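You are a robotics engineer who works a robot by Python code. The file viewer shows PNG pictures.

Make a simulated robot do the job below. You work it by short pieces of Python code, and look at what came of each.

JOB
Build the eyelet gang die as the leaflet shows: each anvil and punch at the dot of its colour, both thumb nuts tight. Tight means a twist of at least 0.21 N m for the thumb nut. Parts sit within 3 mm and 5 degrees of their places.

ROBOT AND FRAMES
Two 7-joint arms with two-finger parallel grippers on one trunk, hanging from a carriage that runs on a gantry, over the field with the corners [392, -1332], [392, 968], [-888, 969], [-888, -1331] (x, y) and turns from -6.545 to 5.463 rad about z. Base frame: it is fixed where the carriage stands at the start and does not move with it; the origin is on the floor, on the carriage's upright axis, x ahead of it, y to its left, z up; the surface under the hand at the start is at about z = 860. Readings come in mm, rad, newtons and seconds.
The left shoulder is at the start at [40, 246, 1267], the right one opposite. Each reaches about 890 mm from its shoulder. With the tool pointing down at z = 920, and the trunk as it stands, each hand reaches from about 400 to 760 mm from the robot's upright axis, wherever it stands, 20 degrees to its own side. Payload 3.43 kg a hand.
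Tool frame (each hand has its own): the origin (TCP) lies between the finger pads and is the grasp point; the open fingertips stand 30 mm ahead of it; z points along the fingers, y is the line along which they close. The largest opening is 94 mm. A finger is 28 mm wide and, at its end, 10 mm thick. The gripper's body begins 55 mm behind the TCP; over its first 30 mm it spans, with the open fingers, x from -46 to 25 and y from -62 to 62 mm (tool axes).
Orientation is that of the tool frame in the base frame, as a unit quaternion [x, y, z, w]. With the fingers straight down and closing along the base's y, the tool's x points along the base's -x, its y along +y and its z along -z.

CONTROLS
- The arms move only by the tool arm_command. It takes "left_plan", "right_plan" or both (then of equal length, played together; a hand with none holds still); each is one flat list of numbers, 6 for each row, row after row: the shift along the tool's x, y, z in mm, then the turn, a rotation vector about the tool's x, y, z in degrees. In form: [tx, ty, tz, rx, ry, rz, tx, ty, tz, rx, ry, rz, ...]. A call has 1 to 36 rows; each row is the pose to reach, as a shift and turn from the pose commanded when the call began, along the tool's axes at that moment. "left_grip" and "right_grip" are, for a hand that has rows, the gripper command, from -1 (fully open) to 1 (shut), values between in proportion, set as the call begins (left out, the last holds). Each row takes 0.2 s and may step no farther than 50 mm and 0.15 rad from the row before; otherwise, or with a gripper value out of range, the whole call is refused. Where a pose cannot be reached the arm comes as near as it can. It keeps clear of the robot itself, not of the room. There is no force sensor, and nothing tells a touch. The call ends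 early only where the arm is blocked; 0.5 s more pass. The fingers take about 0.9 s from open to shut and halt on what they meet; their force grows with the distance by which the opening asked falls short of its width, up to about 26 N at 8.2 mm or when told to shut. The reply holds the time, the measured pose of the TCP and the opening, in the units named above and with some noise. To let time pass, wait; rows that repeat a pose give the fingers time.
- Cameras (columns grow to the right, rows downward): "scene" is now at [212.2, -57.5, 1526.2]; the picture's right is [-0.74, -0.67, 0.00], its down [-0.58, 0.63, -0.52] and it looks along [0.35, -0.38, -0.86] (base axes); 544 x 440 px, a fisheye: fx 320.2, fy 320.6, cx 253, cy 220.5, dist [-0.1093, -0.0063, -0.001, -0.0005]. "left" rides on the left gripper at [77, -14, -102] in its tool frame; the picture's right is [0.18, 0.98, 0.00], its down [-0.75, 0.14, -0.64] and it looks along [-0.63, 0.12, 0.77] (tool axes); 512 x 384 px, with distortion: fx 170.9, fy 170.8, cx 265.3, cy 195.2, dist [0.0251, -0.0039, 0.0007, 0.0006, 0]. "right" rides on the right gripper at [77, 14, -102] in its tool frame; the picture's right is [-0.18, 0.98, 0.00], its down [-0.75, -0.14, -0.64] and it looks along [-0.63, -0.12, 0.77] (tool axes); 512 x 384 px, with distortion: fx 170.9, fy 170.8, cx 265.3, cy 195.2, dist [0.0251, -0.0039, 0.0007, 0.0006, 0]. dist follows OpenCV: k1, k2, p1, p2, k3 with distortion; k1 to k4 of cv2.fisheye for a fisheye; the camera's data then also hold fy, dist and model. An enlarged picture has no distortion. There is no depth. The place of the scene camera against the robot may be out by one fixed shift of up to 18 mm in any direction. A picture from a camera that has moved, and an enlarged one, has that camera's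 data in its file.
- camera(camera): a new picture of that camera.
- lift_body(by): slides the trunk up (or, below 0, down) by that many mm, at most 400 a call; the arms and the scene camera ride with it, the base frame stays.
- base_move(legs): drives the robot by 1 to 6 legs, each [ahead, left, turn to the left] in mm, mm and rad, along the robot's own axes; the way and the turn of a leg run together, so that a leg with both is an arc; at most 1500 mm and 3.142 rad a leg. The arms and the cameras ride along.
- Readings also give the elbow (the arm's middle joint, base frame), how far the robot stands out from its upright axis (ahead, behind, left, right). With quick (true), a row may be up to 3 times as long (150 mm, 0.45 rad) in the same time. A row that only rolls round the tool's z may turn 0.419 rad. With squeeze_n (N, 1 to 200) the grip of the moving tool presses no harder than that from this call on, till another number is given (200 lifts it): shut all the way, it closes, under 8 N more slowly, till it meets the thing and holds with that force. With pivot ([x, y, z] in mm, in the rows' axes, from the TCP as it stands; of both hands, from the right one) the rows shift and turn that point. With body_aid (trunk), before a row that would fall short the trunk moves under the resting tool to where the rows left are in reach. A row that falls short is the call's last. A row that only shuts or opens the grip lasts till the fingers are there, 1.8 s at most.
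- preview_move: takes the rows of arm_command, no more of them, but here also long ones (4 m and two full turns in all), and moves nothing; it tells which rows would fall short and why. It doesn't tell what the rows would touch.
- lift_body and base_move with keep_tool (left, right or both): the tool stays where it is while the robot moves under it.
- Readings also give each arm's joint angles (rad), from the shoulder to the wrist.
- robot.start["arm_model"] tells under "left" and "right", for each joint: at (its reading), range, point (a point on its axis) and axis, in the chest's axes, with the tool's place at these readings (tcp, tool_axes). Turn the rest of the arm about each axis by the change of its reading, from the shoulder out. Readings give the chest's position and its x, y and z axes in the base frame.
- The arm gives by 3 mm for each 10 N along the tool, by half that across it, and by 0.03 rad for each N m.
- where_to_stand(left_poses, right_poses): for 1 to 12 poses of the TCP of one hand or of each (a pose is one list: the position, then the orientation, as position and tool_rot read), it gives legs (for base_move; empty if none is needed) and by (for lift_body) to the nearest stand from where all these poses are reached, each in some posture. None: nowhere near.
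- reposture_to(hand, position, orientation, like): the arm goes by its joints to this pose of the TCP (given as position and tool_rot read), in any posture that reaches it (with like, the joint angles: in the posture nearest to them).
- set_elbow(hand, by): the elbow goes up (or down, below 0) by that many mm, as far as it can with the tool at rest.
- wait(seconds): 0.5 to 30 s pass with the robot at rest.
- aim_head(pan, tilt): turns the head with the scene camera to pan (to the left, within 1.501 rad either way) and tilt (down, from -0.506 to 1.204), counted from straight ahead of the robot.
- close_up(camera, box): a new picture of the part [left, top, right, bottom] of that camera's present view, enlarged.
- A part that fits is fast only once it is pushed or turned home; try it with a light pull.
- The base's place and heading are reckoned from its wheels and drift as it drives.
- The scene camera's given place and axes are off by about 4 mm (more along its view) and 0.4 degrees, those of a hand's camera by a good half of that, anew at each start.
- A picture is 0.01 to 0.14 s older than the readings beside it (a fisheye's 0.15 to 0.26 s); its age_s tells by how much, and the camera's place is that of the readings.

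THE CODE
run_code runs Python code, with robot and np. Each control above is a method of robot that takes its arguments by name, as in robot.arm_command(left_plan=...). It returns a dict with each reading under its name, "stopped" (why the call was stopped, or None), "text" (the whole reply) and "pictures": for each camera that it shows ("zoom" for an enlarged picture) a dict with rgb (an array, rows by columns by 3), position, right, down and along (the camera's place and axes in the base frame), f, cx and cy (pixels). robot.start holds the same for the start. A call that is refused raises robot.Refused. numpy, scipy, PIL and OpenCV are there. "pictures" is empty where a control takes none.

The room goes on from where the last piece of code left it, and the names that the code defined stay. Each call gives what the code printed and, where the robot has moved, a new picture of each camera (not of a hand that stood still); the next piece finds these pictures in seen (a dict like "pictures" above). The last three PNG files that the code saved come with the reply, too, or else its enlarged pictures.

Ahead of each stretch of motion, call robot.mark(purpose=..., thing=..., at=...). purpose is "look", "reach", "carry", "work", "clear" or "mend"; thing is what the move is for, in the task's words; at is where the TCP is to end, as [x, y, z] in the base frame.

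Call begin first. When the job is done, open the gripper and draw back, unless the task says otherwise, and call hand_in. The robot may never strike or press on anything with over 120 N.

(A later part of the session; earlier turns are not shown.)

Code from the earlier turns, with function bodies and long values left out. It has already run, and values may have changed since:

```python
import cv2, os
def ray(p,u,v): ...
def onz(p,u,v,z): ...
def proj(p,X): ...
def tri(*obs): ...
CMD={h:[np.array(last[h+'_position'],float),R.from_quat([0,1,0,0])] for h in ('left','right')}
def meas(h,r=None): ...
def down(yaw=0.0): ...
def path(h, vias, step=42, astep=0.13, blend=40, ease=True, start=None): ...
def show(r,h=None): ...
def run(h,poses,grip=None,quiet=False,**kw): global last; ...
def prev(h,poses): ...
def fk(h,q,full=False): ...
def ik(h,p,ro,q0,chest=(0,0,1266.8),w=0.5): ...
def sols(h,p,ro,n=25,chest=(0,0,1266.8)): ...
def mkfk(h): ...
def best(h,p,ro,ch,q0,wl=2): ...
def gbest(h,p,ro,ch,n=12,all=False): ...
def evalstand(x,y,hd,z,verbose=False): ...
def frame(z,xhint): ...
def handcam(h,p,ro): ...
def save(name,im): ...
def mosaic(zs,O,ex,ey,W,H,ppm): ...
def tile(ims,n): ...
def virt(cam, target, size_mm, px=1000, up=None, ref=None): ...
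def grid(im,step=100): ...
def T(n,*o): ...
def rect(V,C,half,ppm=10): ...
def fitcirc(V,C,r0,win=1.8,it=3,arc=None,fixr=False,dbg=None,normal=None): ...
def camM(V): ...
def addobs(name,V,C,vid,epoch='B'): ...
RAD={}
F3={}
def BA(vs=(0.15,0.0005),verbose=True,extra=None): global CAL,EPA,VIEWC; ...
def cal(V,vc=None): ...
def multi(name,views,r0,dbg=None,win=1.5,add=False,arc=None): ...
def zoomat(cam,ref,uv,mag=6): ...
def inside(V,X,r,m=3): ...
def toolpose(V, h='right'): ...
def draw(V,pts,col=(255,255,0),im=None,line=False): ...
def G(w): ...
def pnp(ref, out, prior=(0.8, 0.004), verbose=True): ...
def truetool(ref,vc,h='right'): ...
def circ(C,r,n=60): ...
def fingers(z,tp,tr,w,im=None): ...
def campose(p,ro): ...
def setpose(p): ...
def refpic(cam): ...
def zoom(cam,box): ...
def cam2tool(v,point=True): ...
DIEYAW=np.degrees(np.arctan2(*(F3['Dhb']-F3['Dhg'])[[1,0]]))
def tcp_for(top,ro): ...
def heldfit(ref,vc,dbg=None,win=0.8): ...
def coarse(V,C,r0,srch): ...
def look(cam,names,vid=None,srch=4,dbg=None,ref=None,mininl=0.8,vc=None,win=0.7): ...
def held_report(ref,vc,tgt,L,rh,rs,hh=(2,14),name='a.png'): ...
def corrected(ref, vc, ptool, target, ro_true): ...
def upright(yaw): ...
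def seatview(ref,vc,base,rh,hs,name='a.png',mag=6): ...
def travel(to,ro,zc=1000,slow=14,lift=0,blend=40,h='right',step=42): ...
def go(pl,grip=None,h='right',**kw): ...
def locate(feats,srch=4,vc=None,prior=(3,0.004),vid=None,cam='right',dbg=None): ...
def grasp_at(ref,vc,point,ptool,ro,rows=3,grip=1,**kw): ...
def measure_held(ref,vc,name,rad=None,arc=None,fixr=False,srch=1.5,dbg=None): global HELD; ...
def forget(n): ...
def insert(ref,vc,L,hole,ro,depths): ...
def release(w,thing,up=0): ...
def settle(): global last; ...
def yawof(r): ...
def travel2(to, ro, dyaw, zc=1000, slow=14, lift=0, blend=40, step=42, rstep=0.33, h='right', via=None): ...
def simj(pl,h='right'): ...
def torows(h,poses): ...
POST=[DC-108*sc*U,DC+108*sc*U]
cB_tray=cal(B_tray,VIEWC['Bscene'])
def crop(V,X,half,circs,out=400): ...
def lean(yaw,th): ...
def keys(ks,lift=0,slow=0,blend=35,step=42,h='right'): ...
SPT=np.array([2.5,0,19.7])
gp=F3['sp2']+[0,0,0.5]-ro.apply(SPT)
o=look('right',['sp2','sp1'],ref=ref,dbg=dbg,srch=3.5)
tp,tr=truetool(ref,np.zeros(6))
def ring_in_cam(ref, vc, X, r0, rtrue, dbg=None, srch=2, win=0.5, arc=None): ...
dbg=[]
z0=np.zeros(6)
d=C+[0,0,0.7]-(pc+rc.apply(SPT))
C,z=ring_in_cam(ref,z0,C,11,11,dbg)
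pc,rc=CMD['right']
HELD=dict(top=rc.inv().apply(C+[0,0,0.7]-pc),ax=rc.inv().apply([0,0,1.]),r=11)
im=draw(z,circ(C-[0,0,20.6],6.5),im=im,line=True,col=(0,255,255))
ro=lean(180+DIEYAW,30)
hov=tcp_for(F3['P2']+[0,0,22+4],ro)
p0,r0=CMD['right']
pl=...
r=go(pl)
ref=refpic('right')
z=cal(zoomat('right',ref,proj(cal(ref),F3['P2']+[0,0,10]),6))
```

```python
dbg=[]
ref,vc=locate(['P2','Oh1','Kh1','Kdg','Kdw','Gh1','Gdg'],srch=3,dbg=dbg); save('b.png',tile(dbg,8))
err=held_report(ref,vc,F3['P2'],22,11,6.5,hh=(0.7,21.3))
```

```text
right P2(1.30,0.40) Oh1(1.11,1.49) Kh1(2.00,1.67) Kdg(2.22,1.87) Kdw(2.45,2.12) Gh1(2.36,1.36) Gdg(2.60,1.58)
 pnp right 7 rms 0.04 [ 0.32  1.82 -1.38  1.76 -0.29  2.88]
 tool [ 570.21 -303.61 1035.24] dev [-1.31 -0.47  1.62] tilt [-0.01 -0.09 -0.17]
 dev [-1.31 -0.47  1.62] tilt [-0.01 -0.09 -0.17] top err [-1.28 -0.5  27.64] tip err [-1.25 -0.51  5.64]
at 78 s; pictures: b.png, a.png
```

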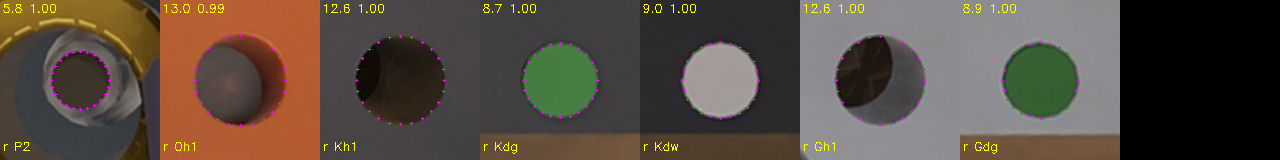

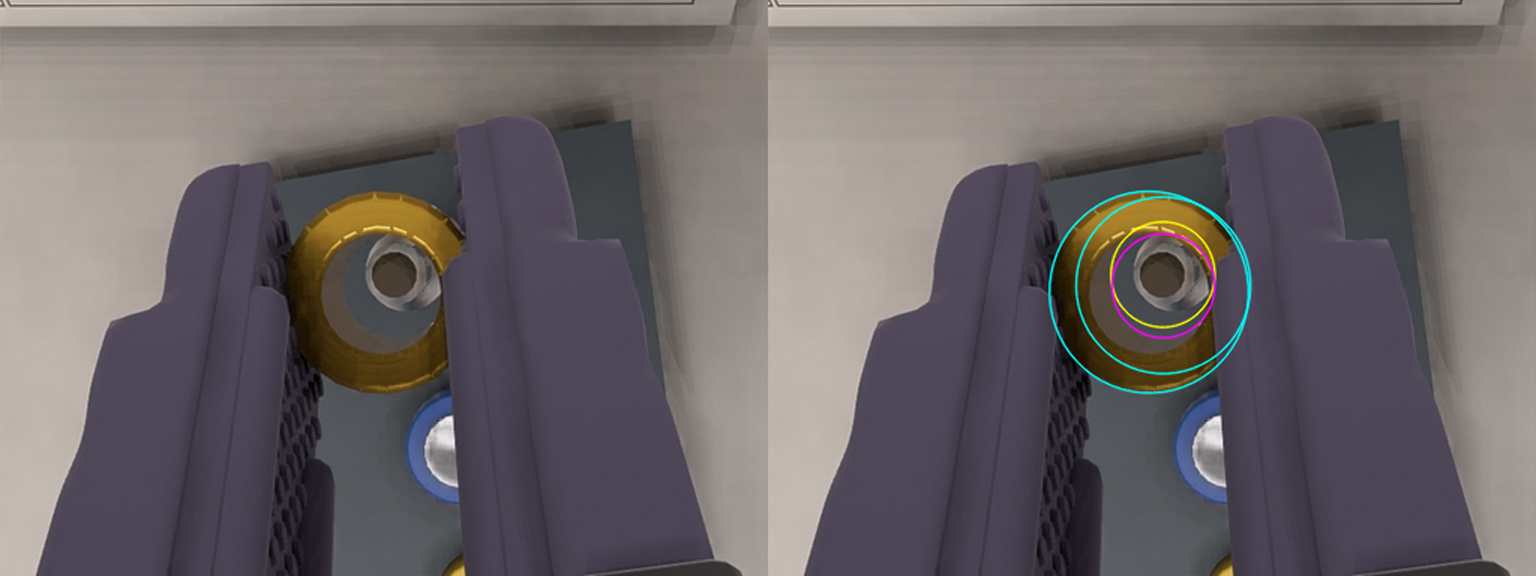

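```python
r=insert(ref,vc,22,F3['P2']+[-0.2,0,0],ro,(-1,7,15,22,30,38))
ref,vc=locate(['P2','Oh1','Kh1','Kdg','Gh1'],srch=3,vc=vc)
err=held_report(ref,vc,F3['P2'],22,11,6.5,hh=(0.7,21.3))
```

```text
right pos [ 572.7 -303.   989.7] err [ 0.07 -0.33 -0.29] roterr [0.02, -0.47, 0.0] w 19.5 j [1.827, 0.075, -2.035, 1.555, -0.986, -0.248, -0.276]
t 79.8 stopped None chest [-0.4, -332.6, 1265.6]
right P2(0.42,0.32) Oh1(-1.03,0.01) Kh1(-1.26,0.20) Kdg(-1.50,0.10) Gh1(-1.47,0.21)
 pnp right 5 rms 0.03 [ 0.79  2.78 -1.58  5.83 -0.8  -2.85]
 tool [ 570.93 -303.55  991.88] dev [-1.69 -0.88  1.89] tilt [ 0.08 -0.35  0.12]
 dev [-1.69 -0.88  1.89] tilt [ 0.08 -0.35  0.12] top err [ -0.52  -0.33 -15.68] tip err [ -0.42  -0.29 -37.68]
at 80 s; pictures: scene, right, a.png
```

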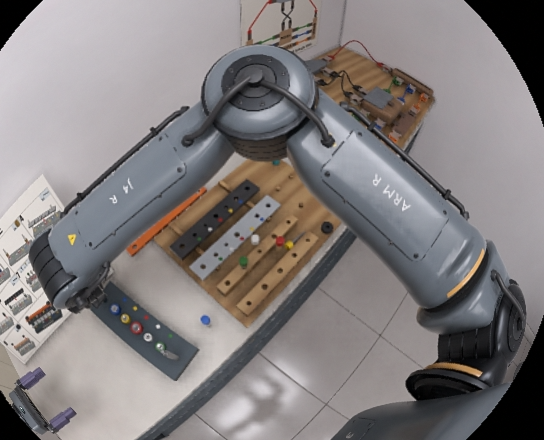

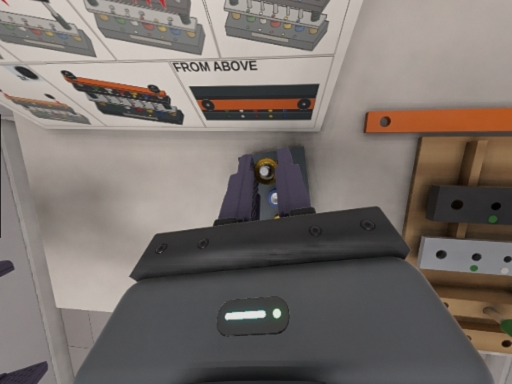

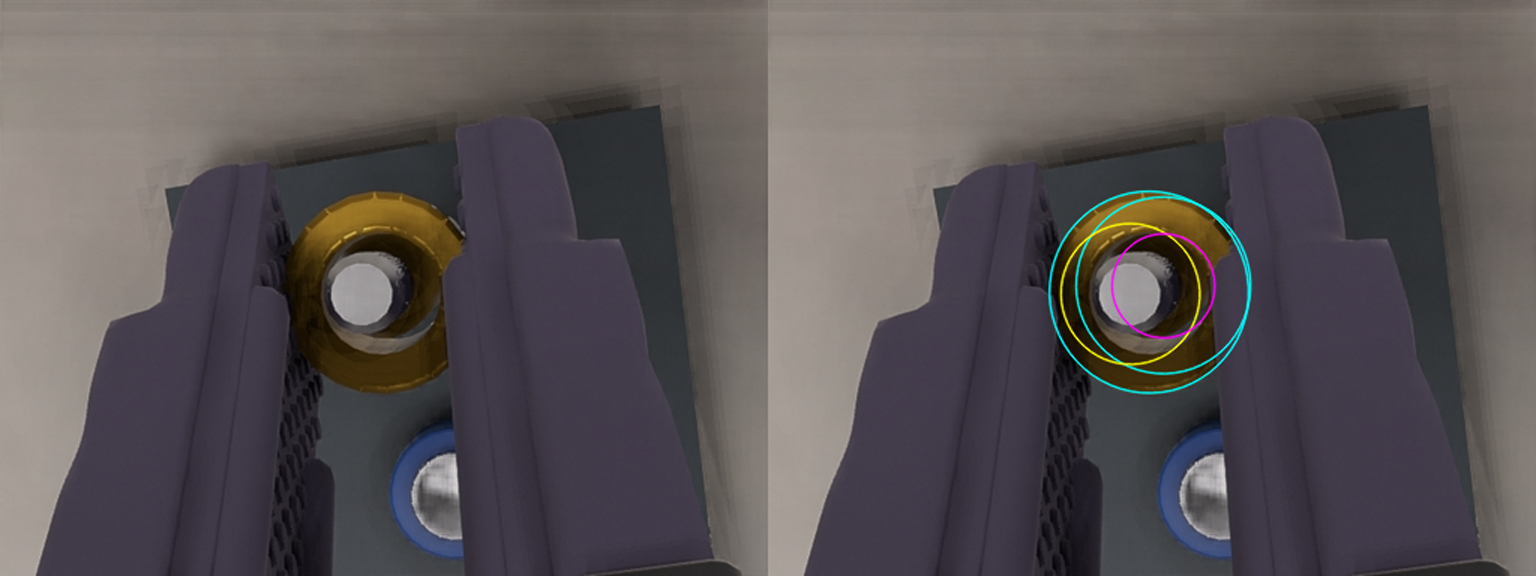

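```python
r=insert(ref,vc,22,F3['P2']+[-0.2,-0.1,0],ro,(48,64,81,96,105,109))
ref,vc=locate(['P2','Oh1','Kh1','Gh1'],srch=3,vc=vc)
err=held_report(ref,vc,F3['P2'],22,11,6.5,hh=(0.7,21.3))
V2=virt('left',[540,-310,940],[220,170],900); save('c.png',V2['rgb'])
```

```text
right pos [ 571.4 -302.6  917.7] err [-1.61 -0.24 -1.02] roterr [0.24, 0.01, -0.01] w 19.5 j [1.7, 0.035, -2.115, 1.468, -0.887, -0.312, -0.309]
t 81.4 stopped None chest [-0.5, -331.5, 1265.7]
Kh1 not in view
Gh1 not in view
right P2(-0.58,0.96) Oh1(1.64,-1.51)
 pnp right 2 rms 0.00 [ 1.29  1.76  0.87 -0.03 -0.13 -0.44]
 tool [ 571.13 -303.6   918.08] dev [-1.88 -1.24 -0.64] tilt [ 0.01 -0.    0.02]
 dev [-1.88 -1.24 -0.64] tilt [ 0.01 -0.    0.02] top err [ -0.48  -0.5  -89.61] tip err [  -0.61   -0.53 -111.61]
at 81 s; pictures: scene, right, a.png, c.png
```

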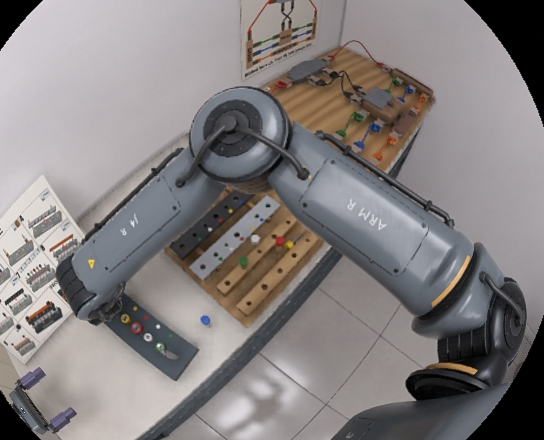

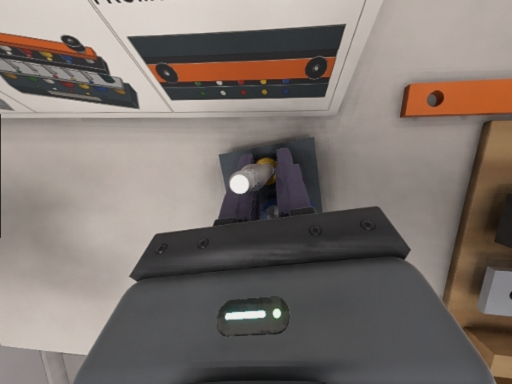

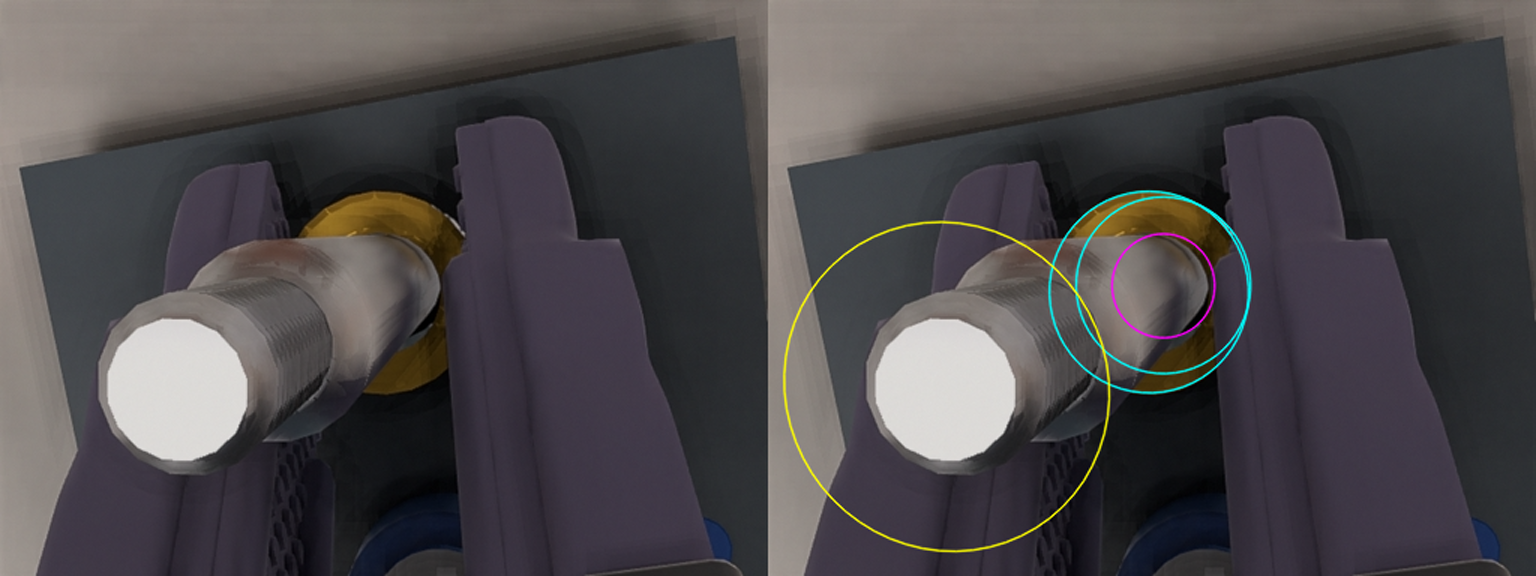

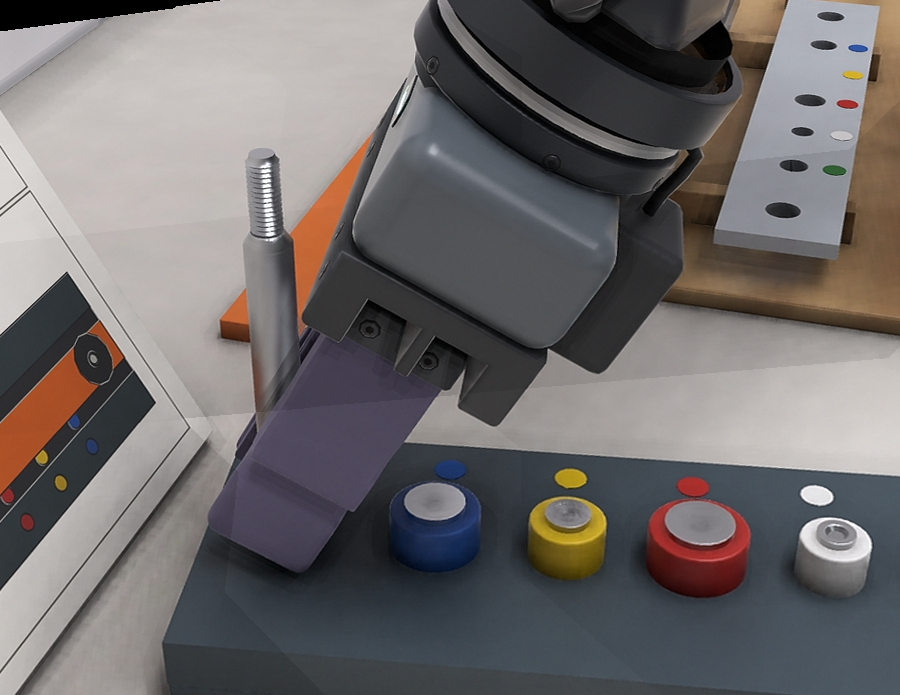

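```python
r=release(35,'brass spacer'); print(r['right_width'])
ro=lean(105,30); gp=F3['sp1']+[-0.2,-1.4,1.0]-ro.apply(SPT)
p0,r0=CMD['right']
pl=keys([(p0+r0.apply([0,0,-100]),r0),([495,-420,1005],lean(178,30)),([375,-745,982],lean(125,30)),(np.r_[gp[:2],938],ro),(gp,ro)],slow=12,blend=25)
print(np.array([p for p,_ in pl])[:6])
robot.mark(purpose='reach',thing='brass spacer',at=gp.tolist())
r=go(pl)
ref=refpic('right'); dbg=[]
C,z=ring_in_cam(ref,z0,F3['sp1']+[0,-1.4,0],11,11,dbg,srch=3.5)
pc,rc=CMD['right']; d=C+[0,0,0.7]-(pc+rc.apply(SPT)); print(d)
tp,tr=truetool(ref,z0); im=fingers(z,tp,tr,r['right_width']); save('a.png',im)
```

```text
34.5
[[ 562.18 -304.25  938.03]
 [ 542.5  -307.68  973.14]
 [ 524.6  -318.03 1001.39]
 [ 513.03 -352.78 1005.39]
 [ 502.57 -391.8  1005.16]
 [ 490.96 -430.43 1004.14]]
PREVIEW 22 right hand would fall short: row 17, 18, 19 (row 17: joint 3, 5 at its end (1 is at the shoulder); short by 20.0 mm and 0.035 rad; another posture of the arm reaches the last pose; with body_aid the robot looks for a place from which the rows are in reach)
Traceback (most recent call last):
  File "code73", line 8, in <module>
    r=go(pl)
  File "code44", line 11, in go
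    if 'every row' not in t: print('PREVIEW',len(pl),t); raise RuntimeError('not in reach')
                                                         ^^^^^^^^^^^^^^^^^^^^^^^^^^^^^^^^^^
RuntimeError: not in reach
at 82 s; pictures: scene, right
```

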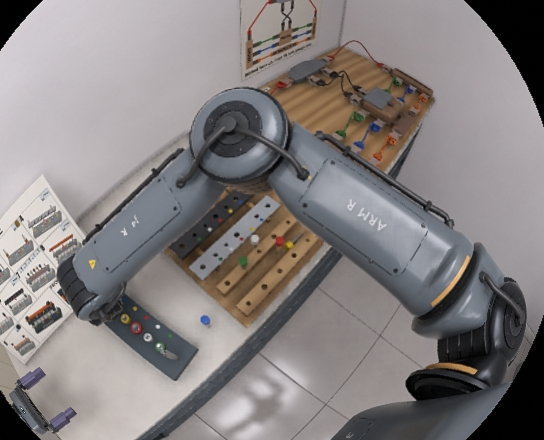

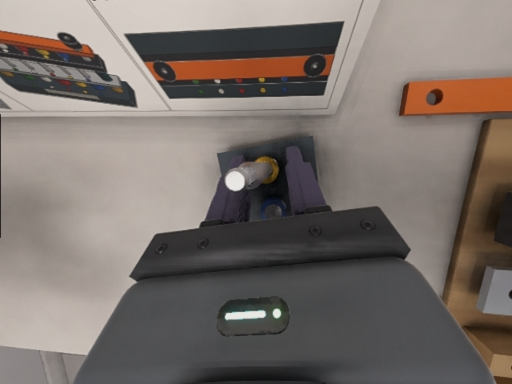

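```python
for yaw,ze,zm in ((105,925,972),(90,930,975),(80,930,975),(70,935,980)):
    ro=lean(yaw,30); gp=F3['sp1']+[-0.2,-1.4,1.0]-ro.apply(SPT)
    pl=keys([(p0+r0.apply([0,0,-100]),r0),([495,-420,1005],lean(176,30)),([400,-745,zm],lean(yaw+25,30)),(np.r_[gp[:2],ze],ro),(gp,ro)],slow=12,blend=22)
    print(yaw,ze,len(pl),robot.preview_move(right_plan=torows('right',pl))['text'][:110],simj(pl)[-5][3])
```

```text
105 925 22 every row is in reach [1.3, 1.56, -1.62, 2.14, -1.43, -0.68, 0.26]
90 930 22 right hand would fall short: row 18, 19 (row 18: joint 3, 5 at its end (1 is at the shoulder); short by 21.0 m [2.17, 1.37, -2.57, 2.07, -1.47, -0.52, 0.64]
80 930 23 right hand would fall short: row 19, 20 (row 19: joint 3, 5 at its end (1 is at the shoulder); short by 32.0 m [2.13, 1.27, -2.57, 2.01, -1.47, -0.42, 0.83]
70 935 24 right hand would fall short: row 19, 20, 21 (row 19: joint 3, 5 at its end (1 is at the shoulder); short by 22 [2.11, 1.21, -2.57, 1.93, -1.47, -0.3, 0.97]
at 82 s; pictures: scene
```

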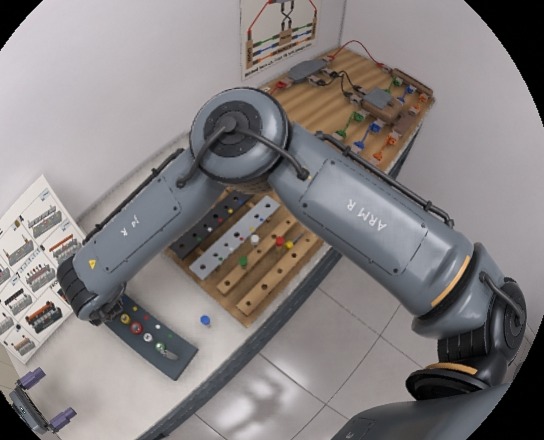

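```python
ro=lean(105,30); gp=F3['sp1']+[-0.2,-1.4,1.0]-ro.apply(SPT)
pl=keys([(p0+r0.apply([0,0,-100]),r0),([495,-420,1005],lean(176,30)),([400,-745,972],lean(130,30)),(np.r_[gp[:2],925],ro),(gp,ro)],slow=10,blend=22)
r=go(pl)
ref=refpic('right'); dbg=[]
C,z=ring_in_cam(ref,z0,F3['sp1']+[0,-1.4,0],11,11,dbg,srch=3.5)
pc,rc=CMD['right']; d=C+[0,0,0.7]-(pc+rc.apply(SPT)); print(d)
tp,tr=truetool(ref,z0); im=fingers(z,tp,tr,r['right_width']); save('a.png',im)
```

```text
right pos [ 312.2 -904.3  894.4] err [-0.53  0.69 -1.49] roterr [0.17, -0.06, 0.08] w 34.5 j [1.88, 1.599, -2.316, 2.04, -1.269, -0.714, 0.182]
t 87.1 stopped None chest [-0.2, -333.4, 1264.1]
 ring [ 316.38 -917.56  879.08] r 10.97 inl 0.78 -> [ 316.42 -917.54  878.64]
[ 0.58 -0.94 -0.74]
at 87 s; pictures: scene, right, a.png
```

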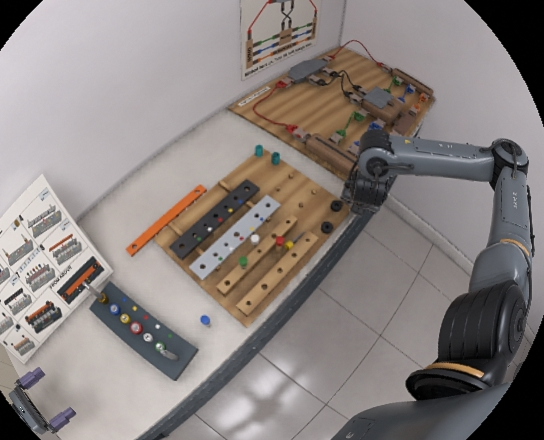

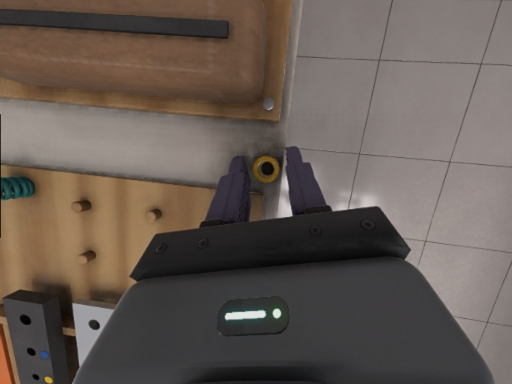

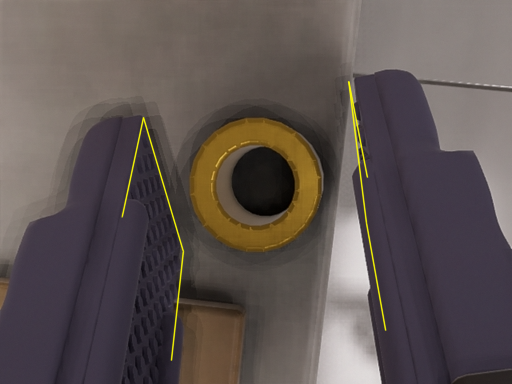

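```python
d[2]=-0.3
r=run('right',[(pc+d,rc)]*4,grip=1)
ref=refpic('right')
C,z=ring_in_cam(ref,z0,C,11,11,dbg)
pc,rc=CMD['right']; HELD=dict(top=rc.inv().apply(C+[0,0,0.7]-pc),ax=rc.inv().apply([0,0,1.]),r=11); print(HELD)
im=draw(z,circ(C+[0,0,0.7],6.5),line=True,col=(255,0,255)); im=draw(z,circ(C-[0,0,20.6],6.5),im=im,line=True,col=(0,255,255)); save('a.png',im)
p0,r0=CMD['right']; cands={}
for yaw in (190,165,140):
    ro=lean(yaw,30); hov=tcp_for(F3['P1']+[0,0,22+4],ro)
    pl=keys([(np.r_[p0[:2],925],r0),([410,-760,978],lean(105+(yaw-105)*0.25,30)),([425,-480,1030],lean(105+(yaw-105)*0.75,30)),(hov+[12,-45,16],ro),(hov+[0,0,14],ro),(hov,ro)],slow=5,blend=22)
    cands[yaw]=(ro,hov,pl)
    print(yaw,len(pl),robot.preview_move(right_plan=torows('right',pl+[(hov-[0,0,115],ro)]))['text'][:110],simj(pl)[-3][3])
```

```text
right pos [ 312.2 -904.7  894.3] err [-1.11  1.23 -1.29] roterr [0.17, -0.06, 0.08] w 20.1 j [1.88, 1.597, -2.316, 2.037, -1.267, -0.712, 0.176]
t 87.9 stopped None chest [-0.2, -333.5, 1264.1]
 ring [ 316.31 -917.08  878.64] r 11.00 inl 0.79 -> [ 316.31 -917.07  878.59]
{'top': array([ 1.84, -0.01, 19.89]), 'ax': array([ 0.5 , -0.  , -0.87]), 'r': 11}
190 19 every row is in reach [-1.15, 2.57, 1.23, 2.46, -1.0, -0.36, 0.0]
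165 19 every row is in reach [-1.15, 2.57, 1.28, 2.44, -1.11, -0.27, 0.43]
140 19 every row is in reach [-1.15, 2.57, 1.32, 2.4, -1.19, -0.12, 0.85]
at 88 s; pictures: scene, right, a.png
```

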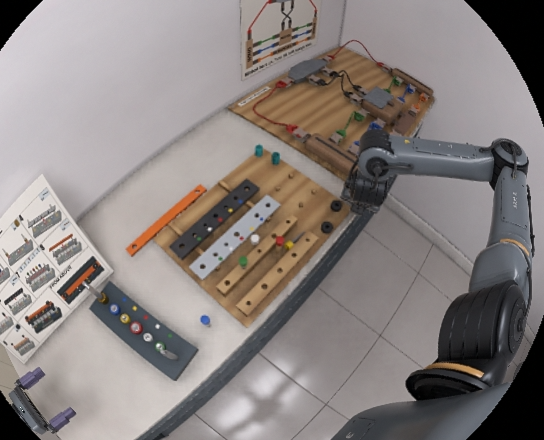

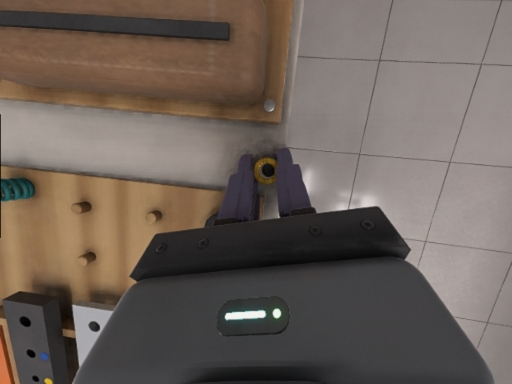

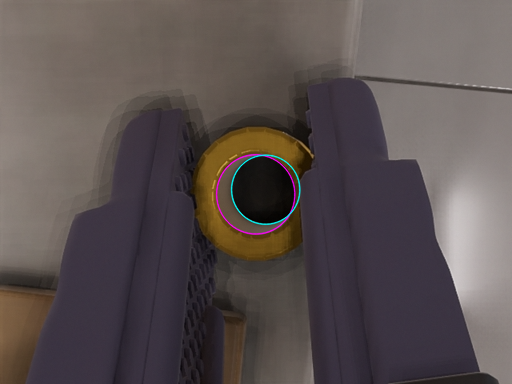

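```python
ro,hov,pl=cands[165]
t=robot.preview_move(right_plan=torows('right',pl+[(np.array([570,-300,1040.]),down(190))]))['text']; print(t)
assert 'every row' in t
robot.mark(purpose='carry',thing='brass spacer',at=tcp_for(POST[0]+[0,0,22],ro).tolist())
r=go(pl); forget('sp1')
dbg=[]
ref,vc=locate(['P1','Ddg','Ddw','Ddr','Ddy','Ddb','Gh1','Rp1','Ra1','Kh1'],srch=4,dbg=dbg); save('b.png',tile(dbg,10))
err=held_report(ref,vc,F3['P1'],22,11,6.5,hh=(0.7,21.3))
```

```text
every row is in reach
right pos [ 356.  -336.2 1032.1] err [-3.07 -0.36 -2.05] roterr [-0.13, -0.16, -0.14] w 20.0 j [2.248, -0.176, -2.011, 2.204, -1.189, -0.044, 0.974]
t 92.0 stopped None chest [-0.2, -333.4, 1263.8]
Kh1 not in view
right P1(3.11,-0.30) Ddg(3.29,-0.16) Ddw(3.27,-0.13) Ddr(3.33,-0.14) Ddy(3.45,-0.13) Ddb(3.59,-0.09) Gh1(3.09,-0.63) Rp1(3.03,-0.67) Ra1(2.84,-0.52)
 pnp right 9 rms 0.07 [ 0.76  3.02  1.62  1.8   1.71 -0.25]
 tool [ 355.94 -335.39 1032.99] dev [-3.13  0.45 -1.16] tilt [-0.13 -0.06  0.02]
 dev [-3.13  0.45 -1.16] tilt [-0.13 -0.06  0.02] top err [-3.11  0.42 24.86] tip err [-3.09  0.37  2.86]
at 92 s; pictures: scene, right, b.png, a.png
```

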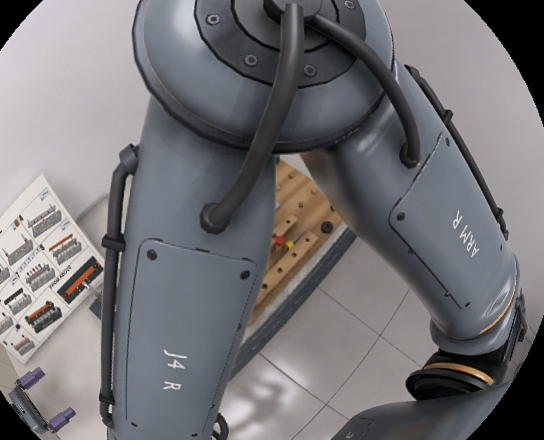

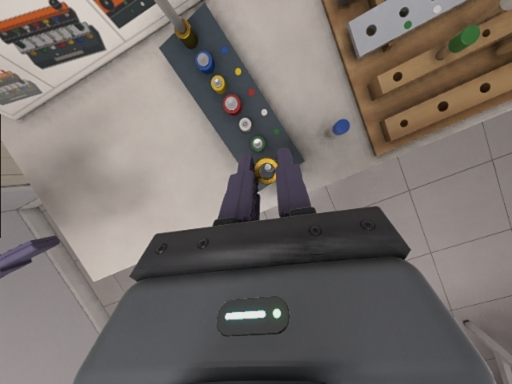

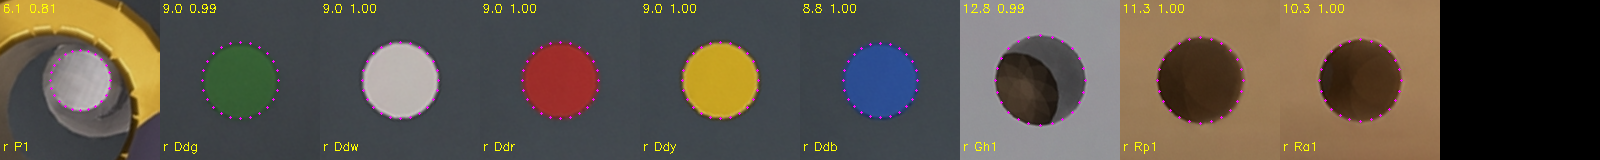

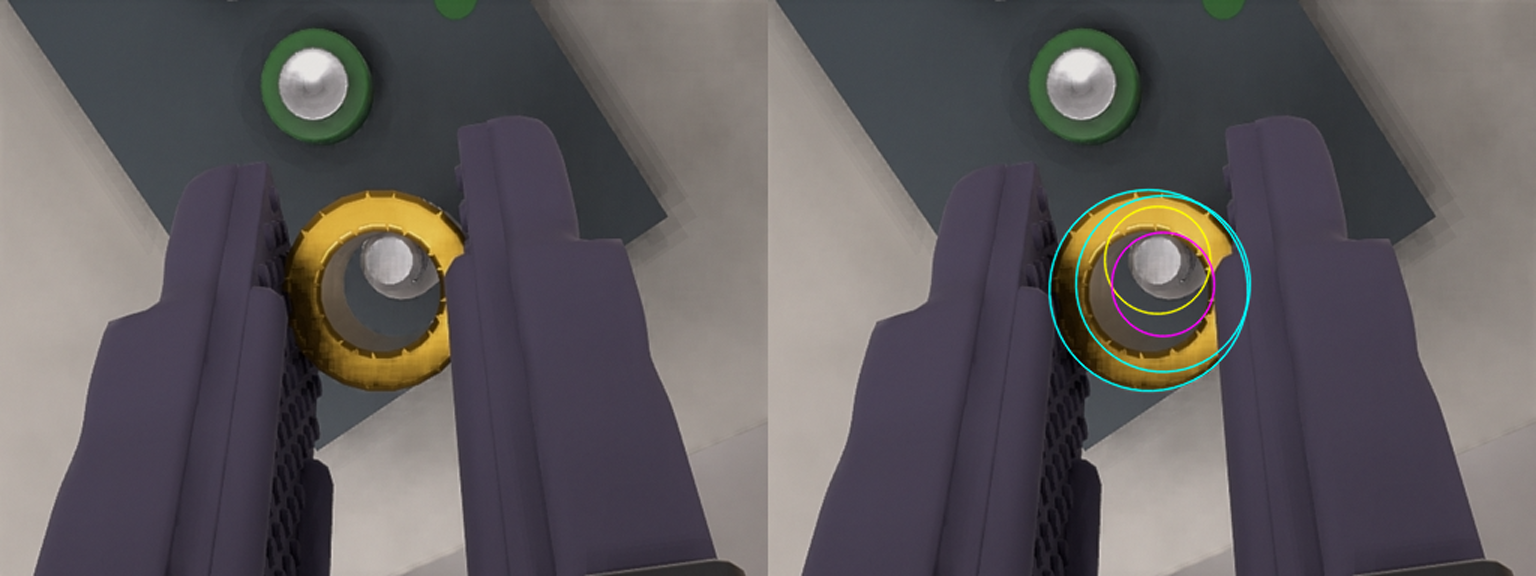

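```python
r=insert(ref,vc,22,F3['P1']+[-0.3,0,0],ro,(-3,-1,6,13))
ref,vc=locate(['P1','Ddg','Ddw','Ddr','Ddy','Ra1'],srch=3,vc=vc)
err=held_report(ref,vc,F3['P1'],22,11,6.5,hh=(0.7,21.3))
```

```text
right pos [ 361.5 -336.9 1019.6] err [-0.39 -0.61  1.29] roterr [-0.26, -0.22, -0.12] w 20.0 j [2.218, -0.192, -2.042, 2.187, -1.18, -0.077, 0.97]
t 93.1 stopped None chest [-0.2, -333.3, 1263.8]
right P1(-1.15,0.17) Ddg(-1.72,0.99) Ddw(-2.33,0.92) Ddr(-2.86,0.84) Ddy(-3.34,0.77) Ra1(-0.80,3.73)
 pnp right 6 rms 0.05 [ 0.09  2.6  -2.44  2.75  3.81  0.24]
 tool [ 359.94 -336.33 1021.07] dev [-1.96 -0.04  2.76] tilt [-0.26 -0.06  0.01]
 dev [-1.96 -0.04  2.76] tilt [-0.26 -0.06  0.01] top err [ 0.87 -0.53 12.93] tip err [ 0.87 -0.58 -9.07]
at 93 s; pictures: scene, right, a.png
```

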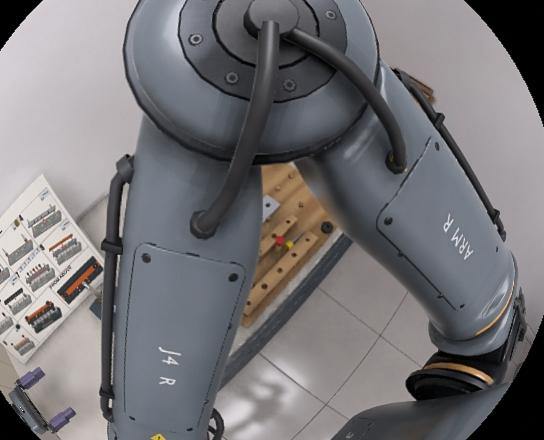

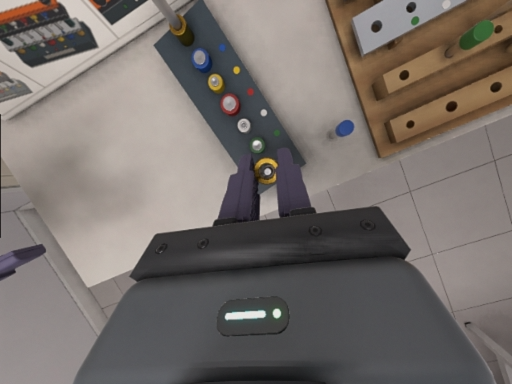

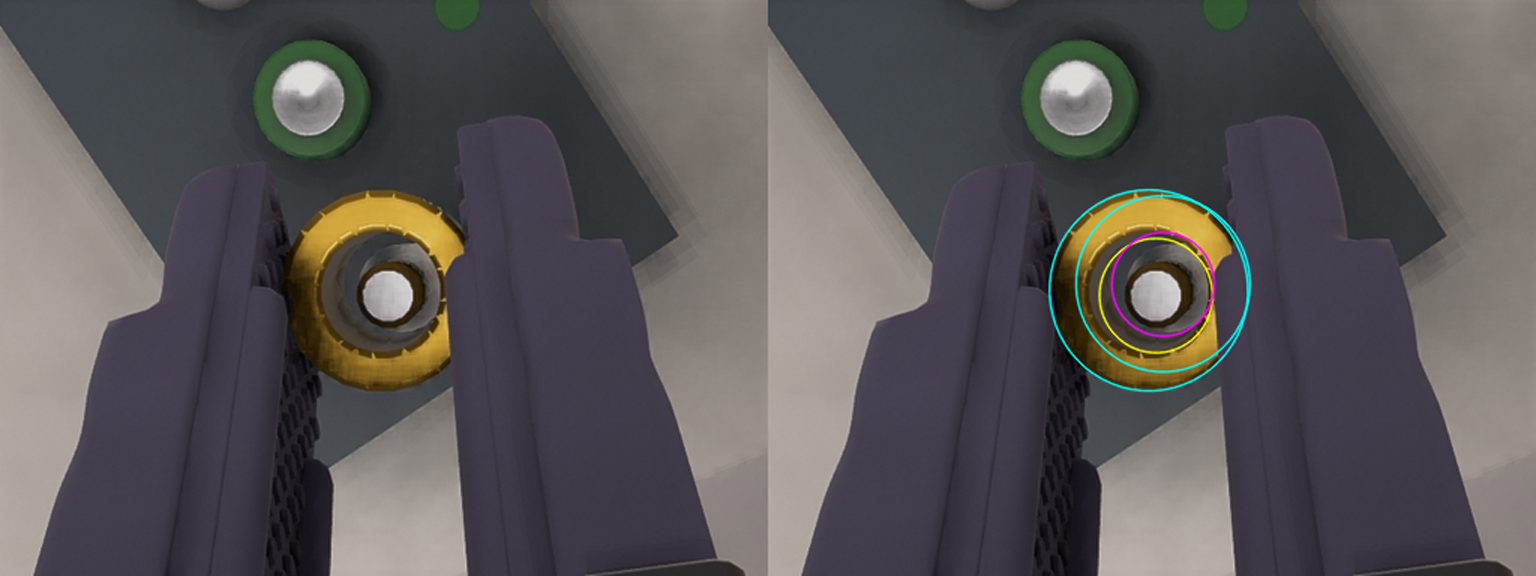

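```python
r=insert(ref,vc,22,F3['P1']+[-0.2,0,0],ro,(14,20,27,37,52,70,87,99,105,107.5))
ref,vc=locate(['P1','Ddw','Ddr','Ddy','Ddg','Ra1'],srch=3,vc=vc*0.6)
err=held_report(ref,vc,F3['P1'],22,11,6.5,hh=(0.7,21.3))
```

```text
right pos [ 360.6 -335.7  921.1] err [-0.22  0.1   1.21] roterr [-0.0, 0.21, -0.04] w 20.0 j [1.908, -0.262, -2.192, 2.054, -1.218, -0.321, 0.967]
t 95.6 stopped None chest [-1.8, -333.6, 1265.4]
Ddy not in view
Ra1 not in view
right P1(-0.55,0.93) Ddw(0.81,0.13) Ddr(1.22,0.18) Ddg(0.48,0.08)
 pnp right 4 rms 0.03 [ 0.6   0.32 -0.46 -4.36  0.64  0.52]
 tool [ 359.81 -336.15  920.41] dev [-1.01 -0.35  0.52] tilt [0.06 0.25 0.  ]
 dev [-1.01 -0.35  0.52] tilt [0.06 0.25 0.  ] top err [  0.66  -0.22 -87.81] tip err [   0.54   -0.09 -109.81]
at 96 s; pictures: scene, right, a.png
```

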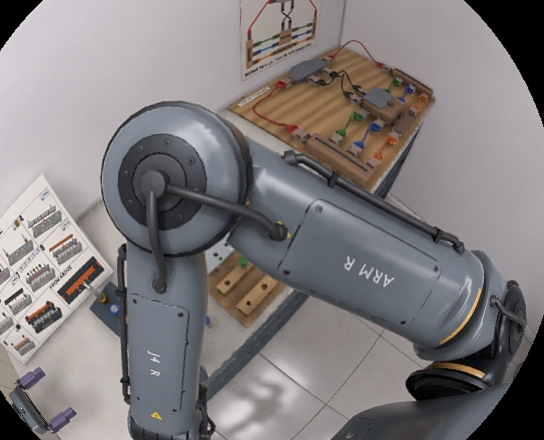

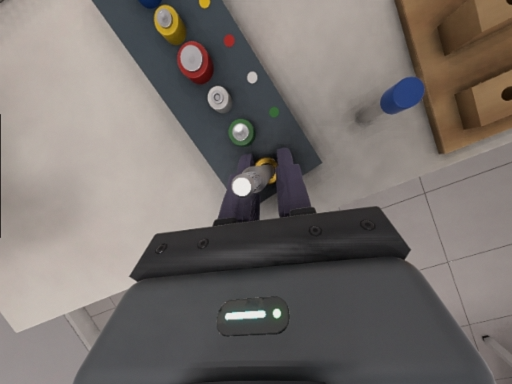

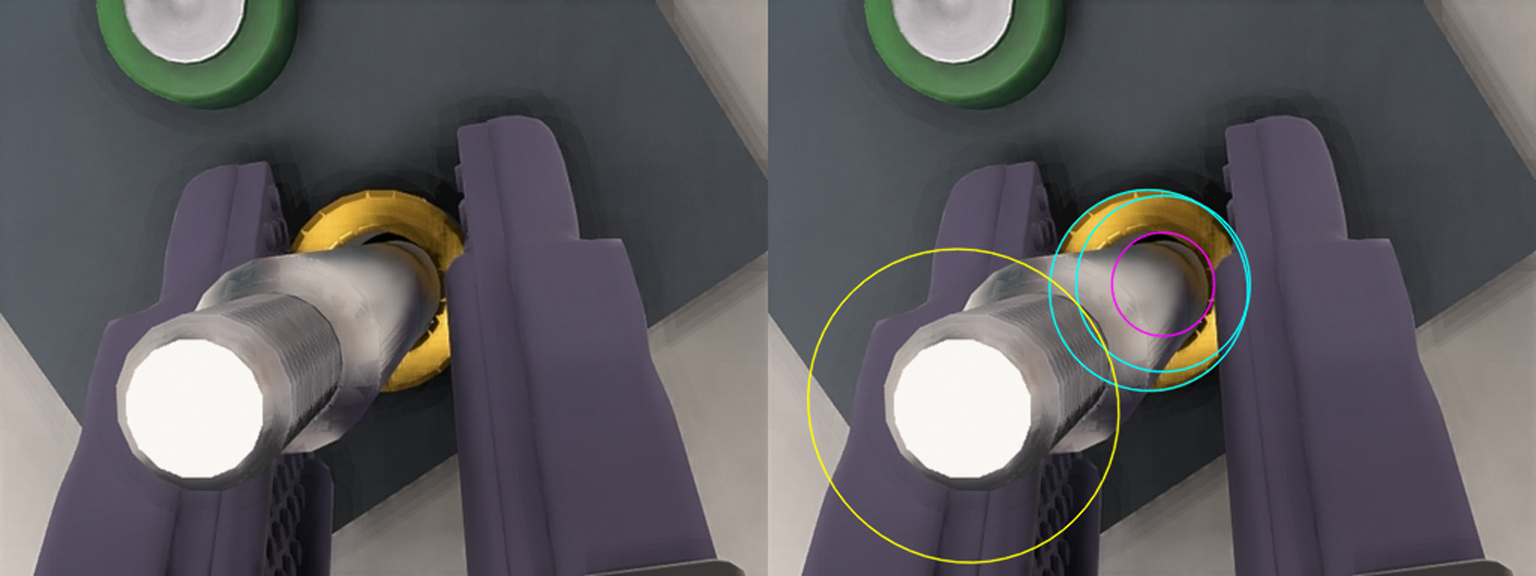

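```python
r=release(36,'brass spacer'); print(r['right_width'])
GU=F3['Gh2']-F3['Gh1']; GU/=np.linalg.norm(GU); GC=(F3['Gh1']+F3['Gh2'])/2; GY=np.degrees(np.arctan2(GU[1],GU[0]))+180; print(GC,GU,GY,F3['pu_w'],F3['Kh1'])
for n,(u,v) in dict(c1=(307,483),c2=(294,609),c3=(1024,713),c4=(1021,601)).items(): print(n,onz(cB_tray,u,v,GC[2]))
for n,(u,v) in dict(c1=(329,287),c2=(316,408),c3=(1026,533),c4=(1023,427)).items(): print(n,onz(cB_tray,u,v,F3['Kh1'][2]))
for n,(u,v) in dict(r1=(447,191),r1b=(475,196),r2=(886,289),r2b=(910,293)).items(): print(n,onz(cB_tray,u,v,879.5))
ro=down(GY); gp=GC-21*GU+[0,0,19.5]
p0,r0=CMD['right']
pl=keys([(np.r_[p0[:2],1045],r0),([430,-470,1020],lean(125,15)),(np.r_[gp[:2],985],ro),(gp+[0,0,30],ro)],slow=0,blend=22)
print(np.array([p for p,_ in pl])[:6])
robot.mark(purpose='reach',thing='grey plate',at=gp.tolist())
r=go(pl,grip=G(56))
dbg=[]
ref,vc=locate(['Ghr','Gdr','Gdy','Ghb','Gdb','Gh2','Kdb','Kdy','Khb','Rp4','Rp5'],dbg=dbg)
```

```text
36.1
[ 475.71 -631.45  885.61] [-0. -1.  0.] 89.9833812285699 [ 424.28 -635.29  928.14] [ 543.65 -523.67  891.57]
c1 [ 497.3  -501.67  885.61]
c2 [ 454.21 -501.19  885.61]
c3 [ 454.69 -760.91  885.61]
c4 [ 497.66 -761.3   885.61]
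c1 [ 565.18 -502.05  891.57]
c2 [ 521.09 -501.38  891.57]
c3 [ 522.19 -760.98  891.57]
c4 [ 565.15 -761.35  891.57]
r1 [ 618.27 -541.51  879.5 ]
r1b [ 618.77 -551.5   879.5 ]
r2 [ 618.24 -711.1   879.5 ]
r2b [ 618.82 -721.22  879.5 ]
[[ 360.82 -335.8   942.34]
 [ 360.82 -335.8   983.16]
 [ 360.83 -335.8  1023.97]
 [ 366.77 -347.34 1042.8 ]
 [ 378.98 -371.02 1038.44]
 [ 391.21 -394.74 1034.02]]
right pos [ 477.3 -609.7  935. ] err [ 1.58  0.75 -0.11] roterr [-0.0, -0.0, 0.18] w 56.0 j [1.878, 0.757, -2.208, 1.808, -1.112, 0.119, 1.0]
t 99.9 stopped None chest [-1.6, -332.4, 1262.1]
Gh2 not in view
Rp5 not in view
right Ghr(-1.35,-0.60) Gdr(-1.12,-0.52) Gdy(-1.33,-0.03) Ghb(-1.63,0.34)! Gdb(-1.45,0.42) Kdb(-2.44,0.10) Kdy(-2.28,-0.41) Khb(-2.66,0.09) Rp4(-0.64,0.45)
 pnp right 8 rms 0.03 [-1.29  1.24 -1.65 -0.96  2.19 -4.4 ]
 tool [ 476.73 -610.66  937.24] dev [ 1.01 -0.21  2.13] tilt [ 0.04 -0.07  0.27]
at 100 s; pictures: scene, right, 682_zoom.png, 683_zoom.png, 684_zoom.png
```

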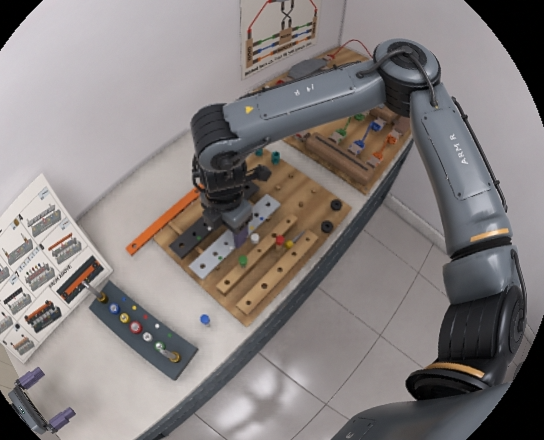

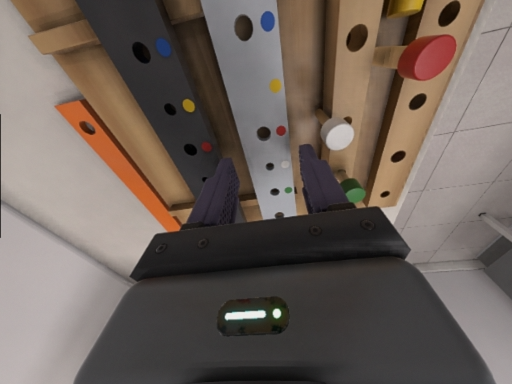

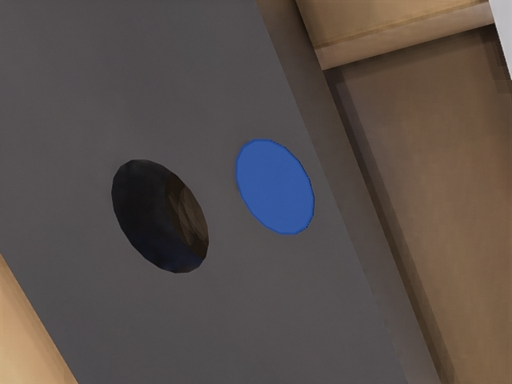

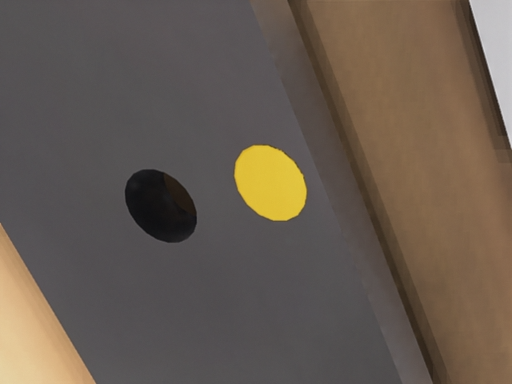

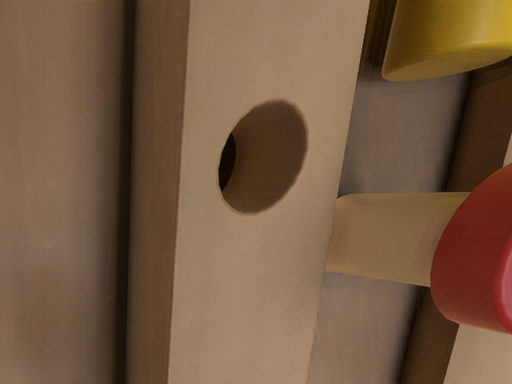

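```python
ro=down(GY); gp=GC-23*GU+[0.4,0,19.8]
pc,rc=corrected(ref,vc,np.zeros(3),gp,ro)
r=run('right',[(pc+[0,0,h],rc) for h in (20,7,1,0)])
ref,vc=locate(['Ghr','Gdr','Gdy','Gdb','Kdb','Kdy','Rp4'],vc=vc,srch=3)
tp,tr=truetool(ref,vc); print(tp-gp)
```

```text
right pos [ 476.8 -610.2  902.8] err [ 1.69 -1.96 -0.48] roterr [-0.04, 0.01, -0.03] w 56.0 j [1.805, 0.742, -2.217, 1.775, -1.063, 0.073, 0.995]
t 101.0 stopped None chest [-1.8, -332.5, 1262.1]
Gdb not in view
right Ghr(0.54,2.36) Gdr(0.34,2.35) Gdy(0.43,1.85) Kdb(1.59,1.55) Kdy(1.47,2.04) Rp4(-0.35,1.47)
 pnp right 6 rms 0.02 [-1.11 -1.12 -1.37 -1.04  0.61 -2.04]
 tool [ 475.83 -610.04  903.68] dev [ 0.72 -1.8   0.41] tilt [ 0.05 -0.06  0.11]
[-0.29 -1.59 -1.72]
at 101 s; pictures: scene, right, 690_zoom.png, 691_zoom.png, 692_zoom.png
```

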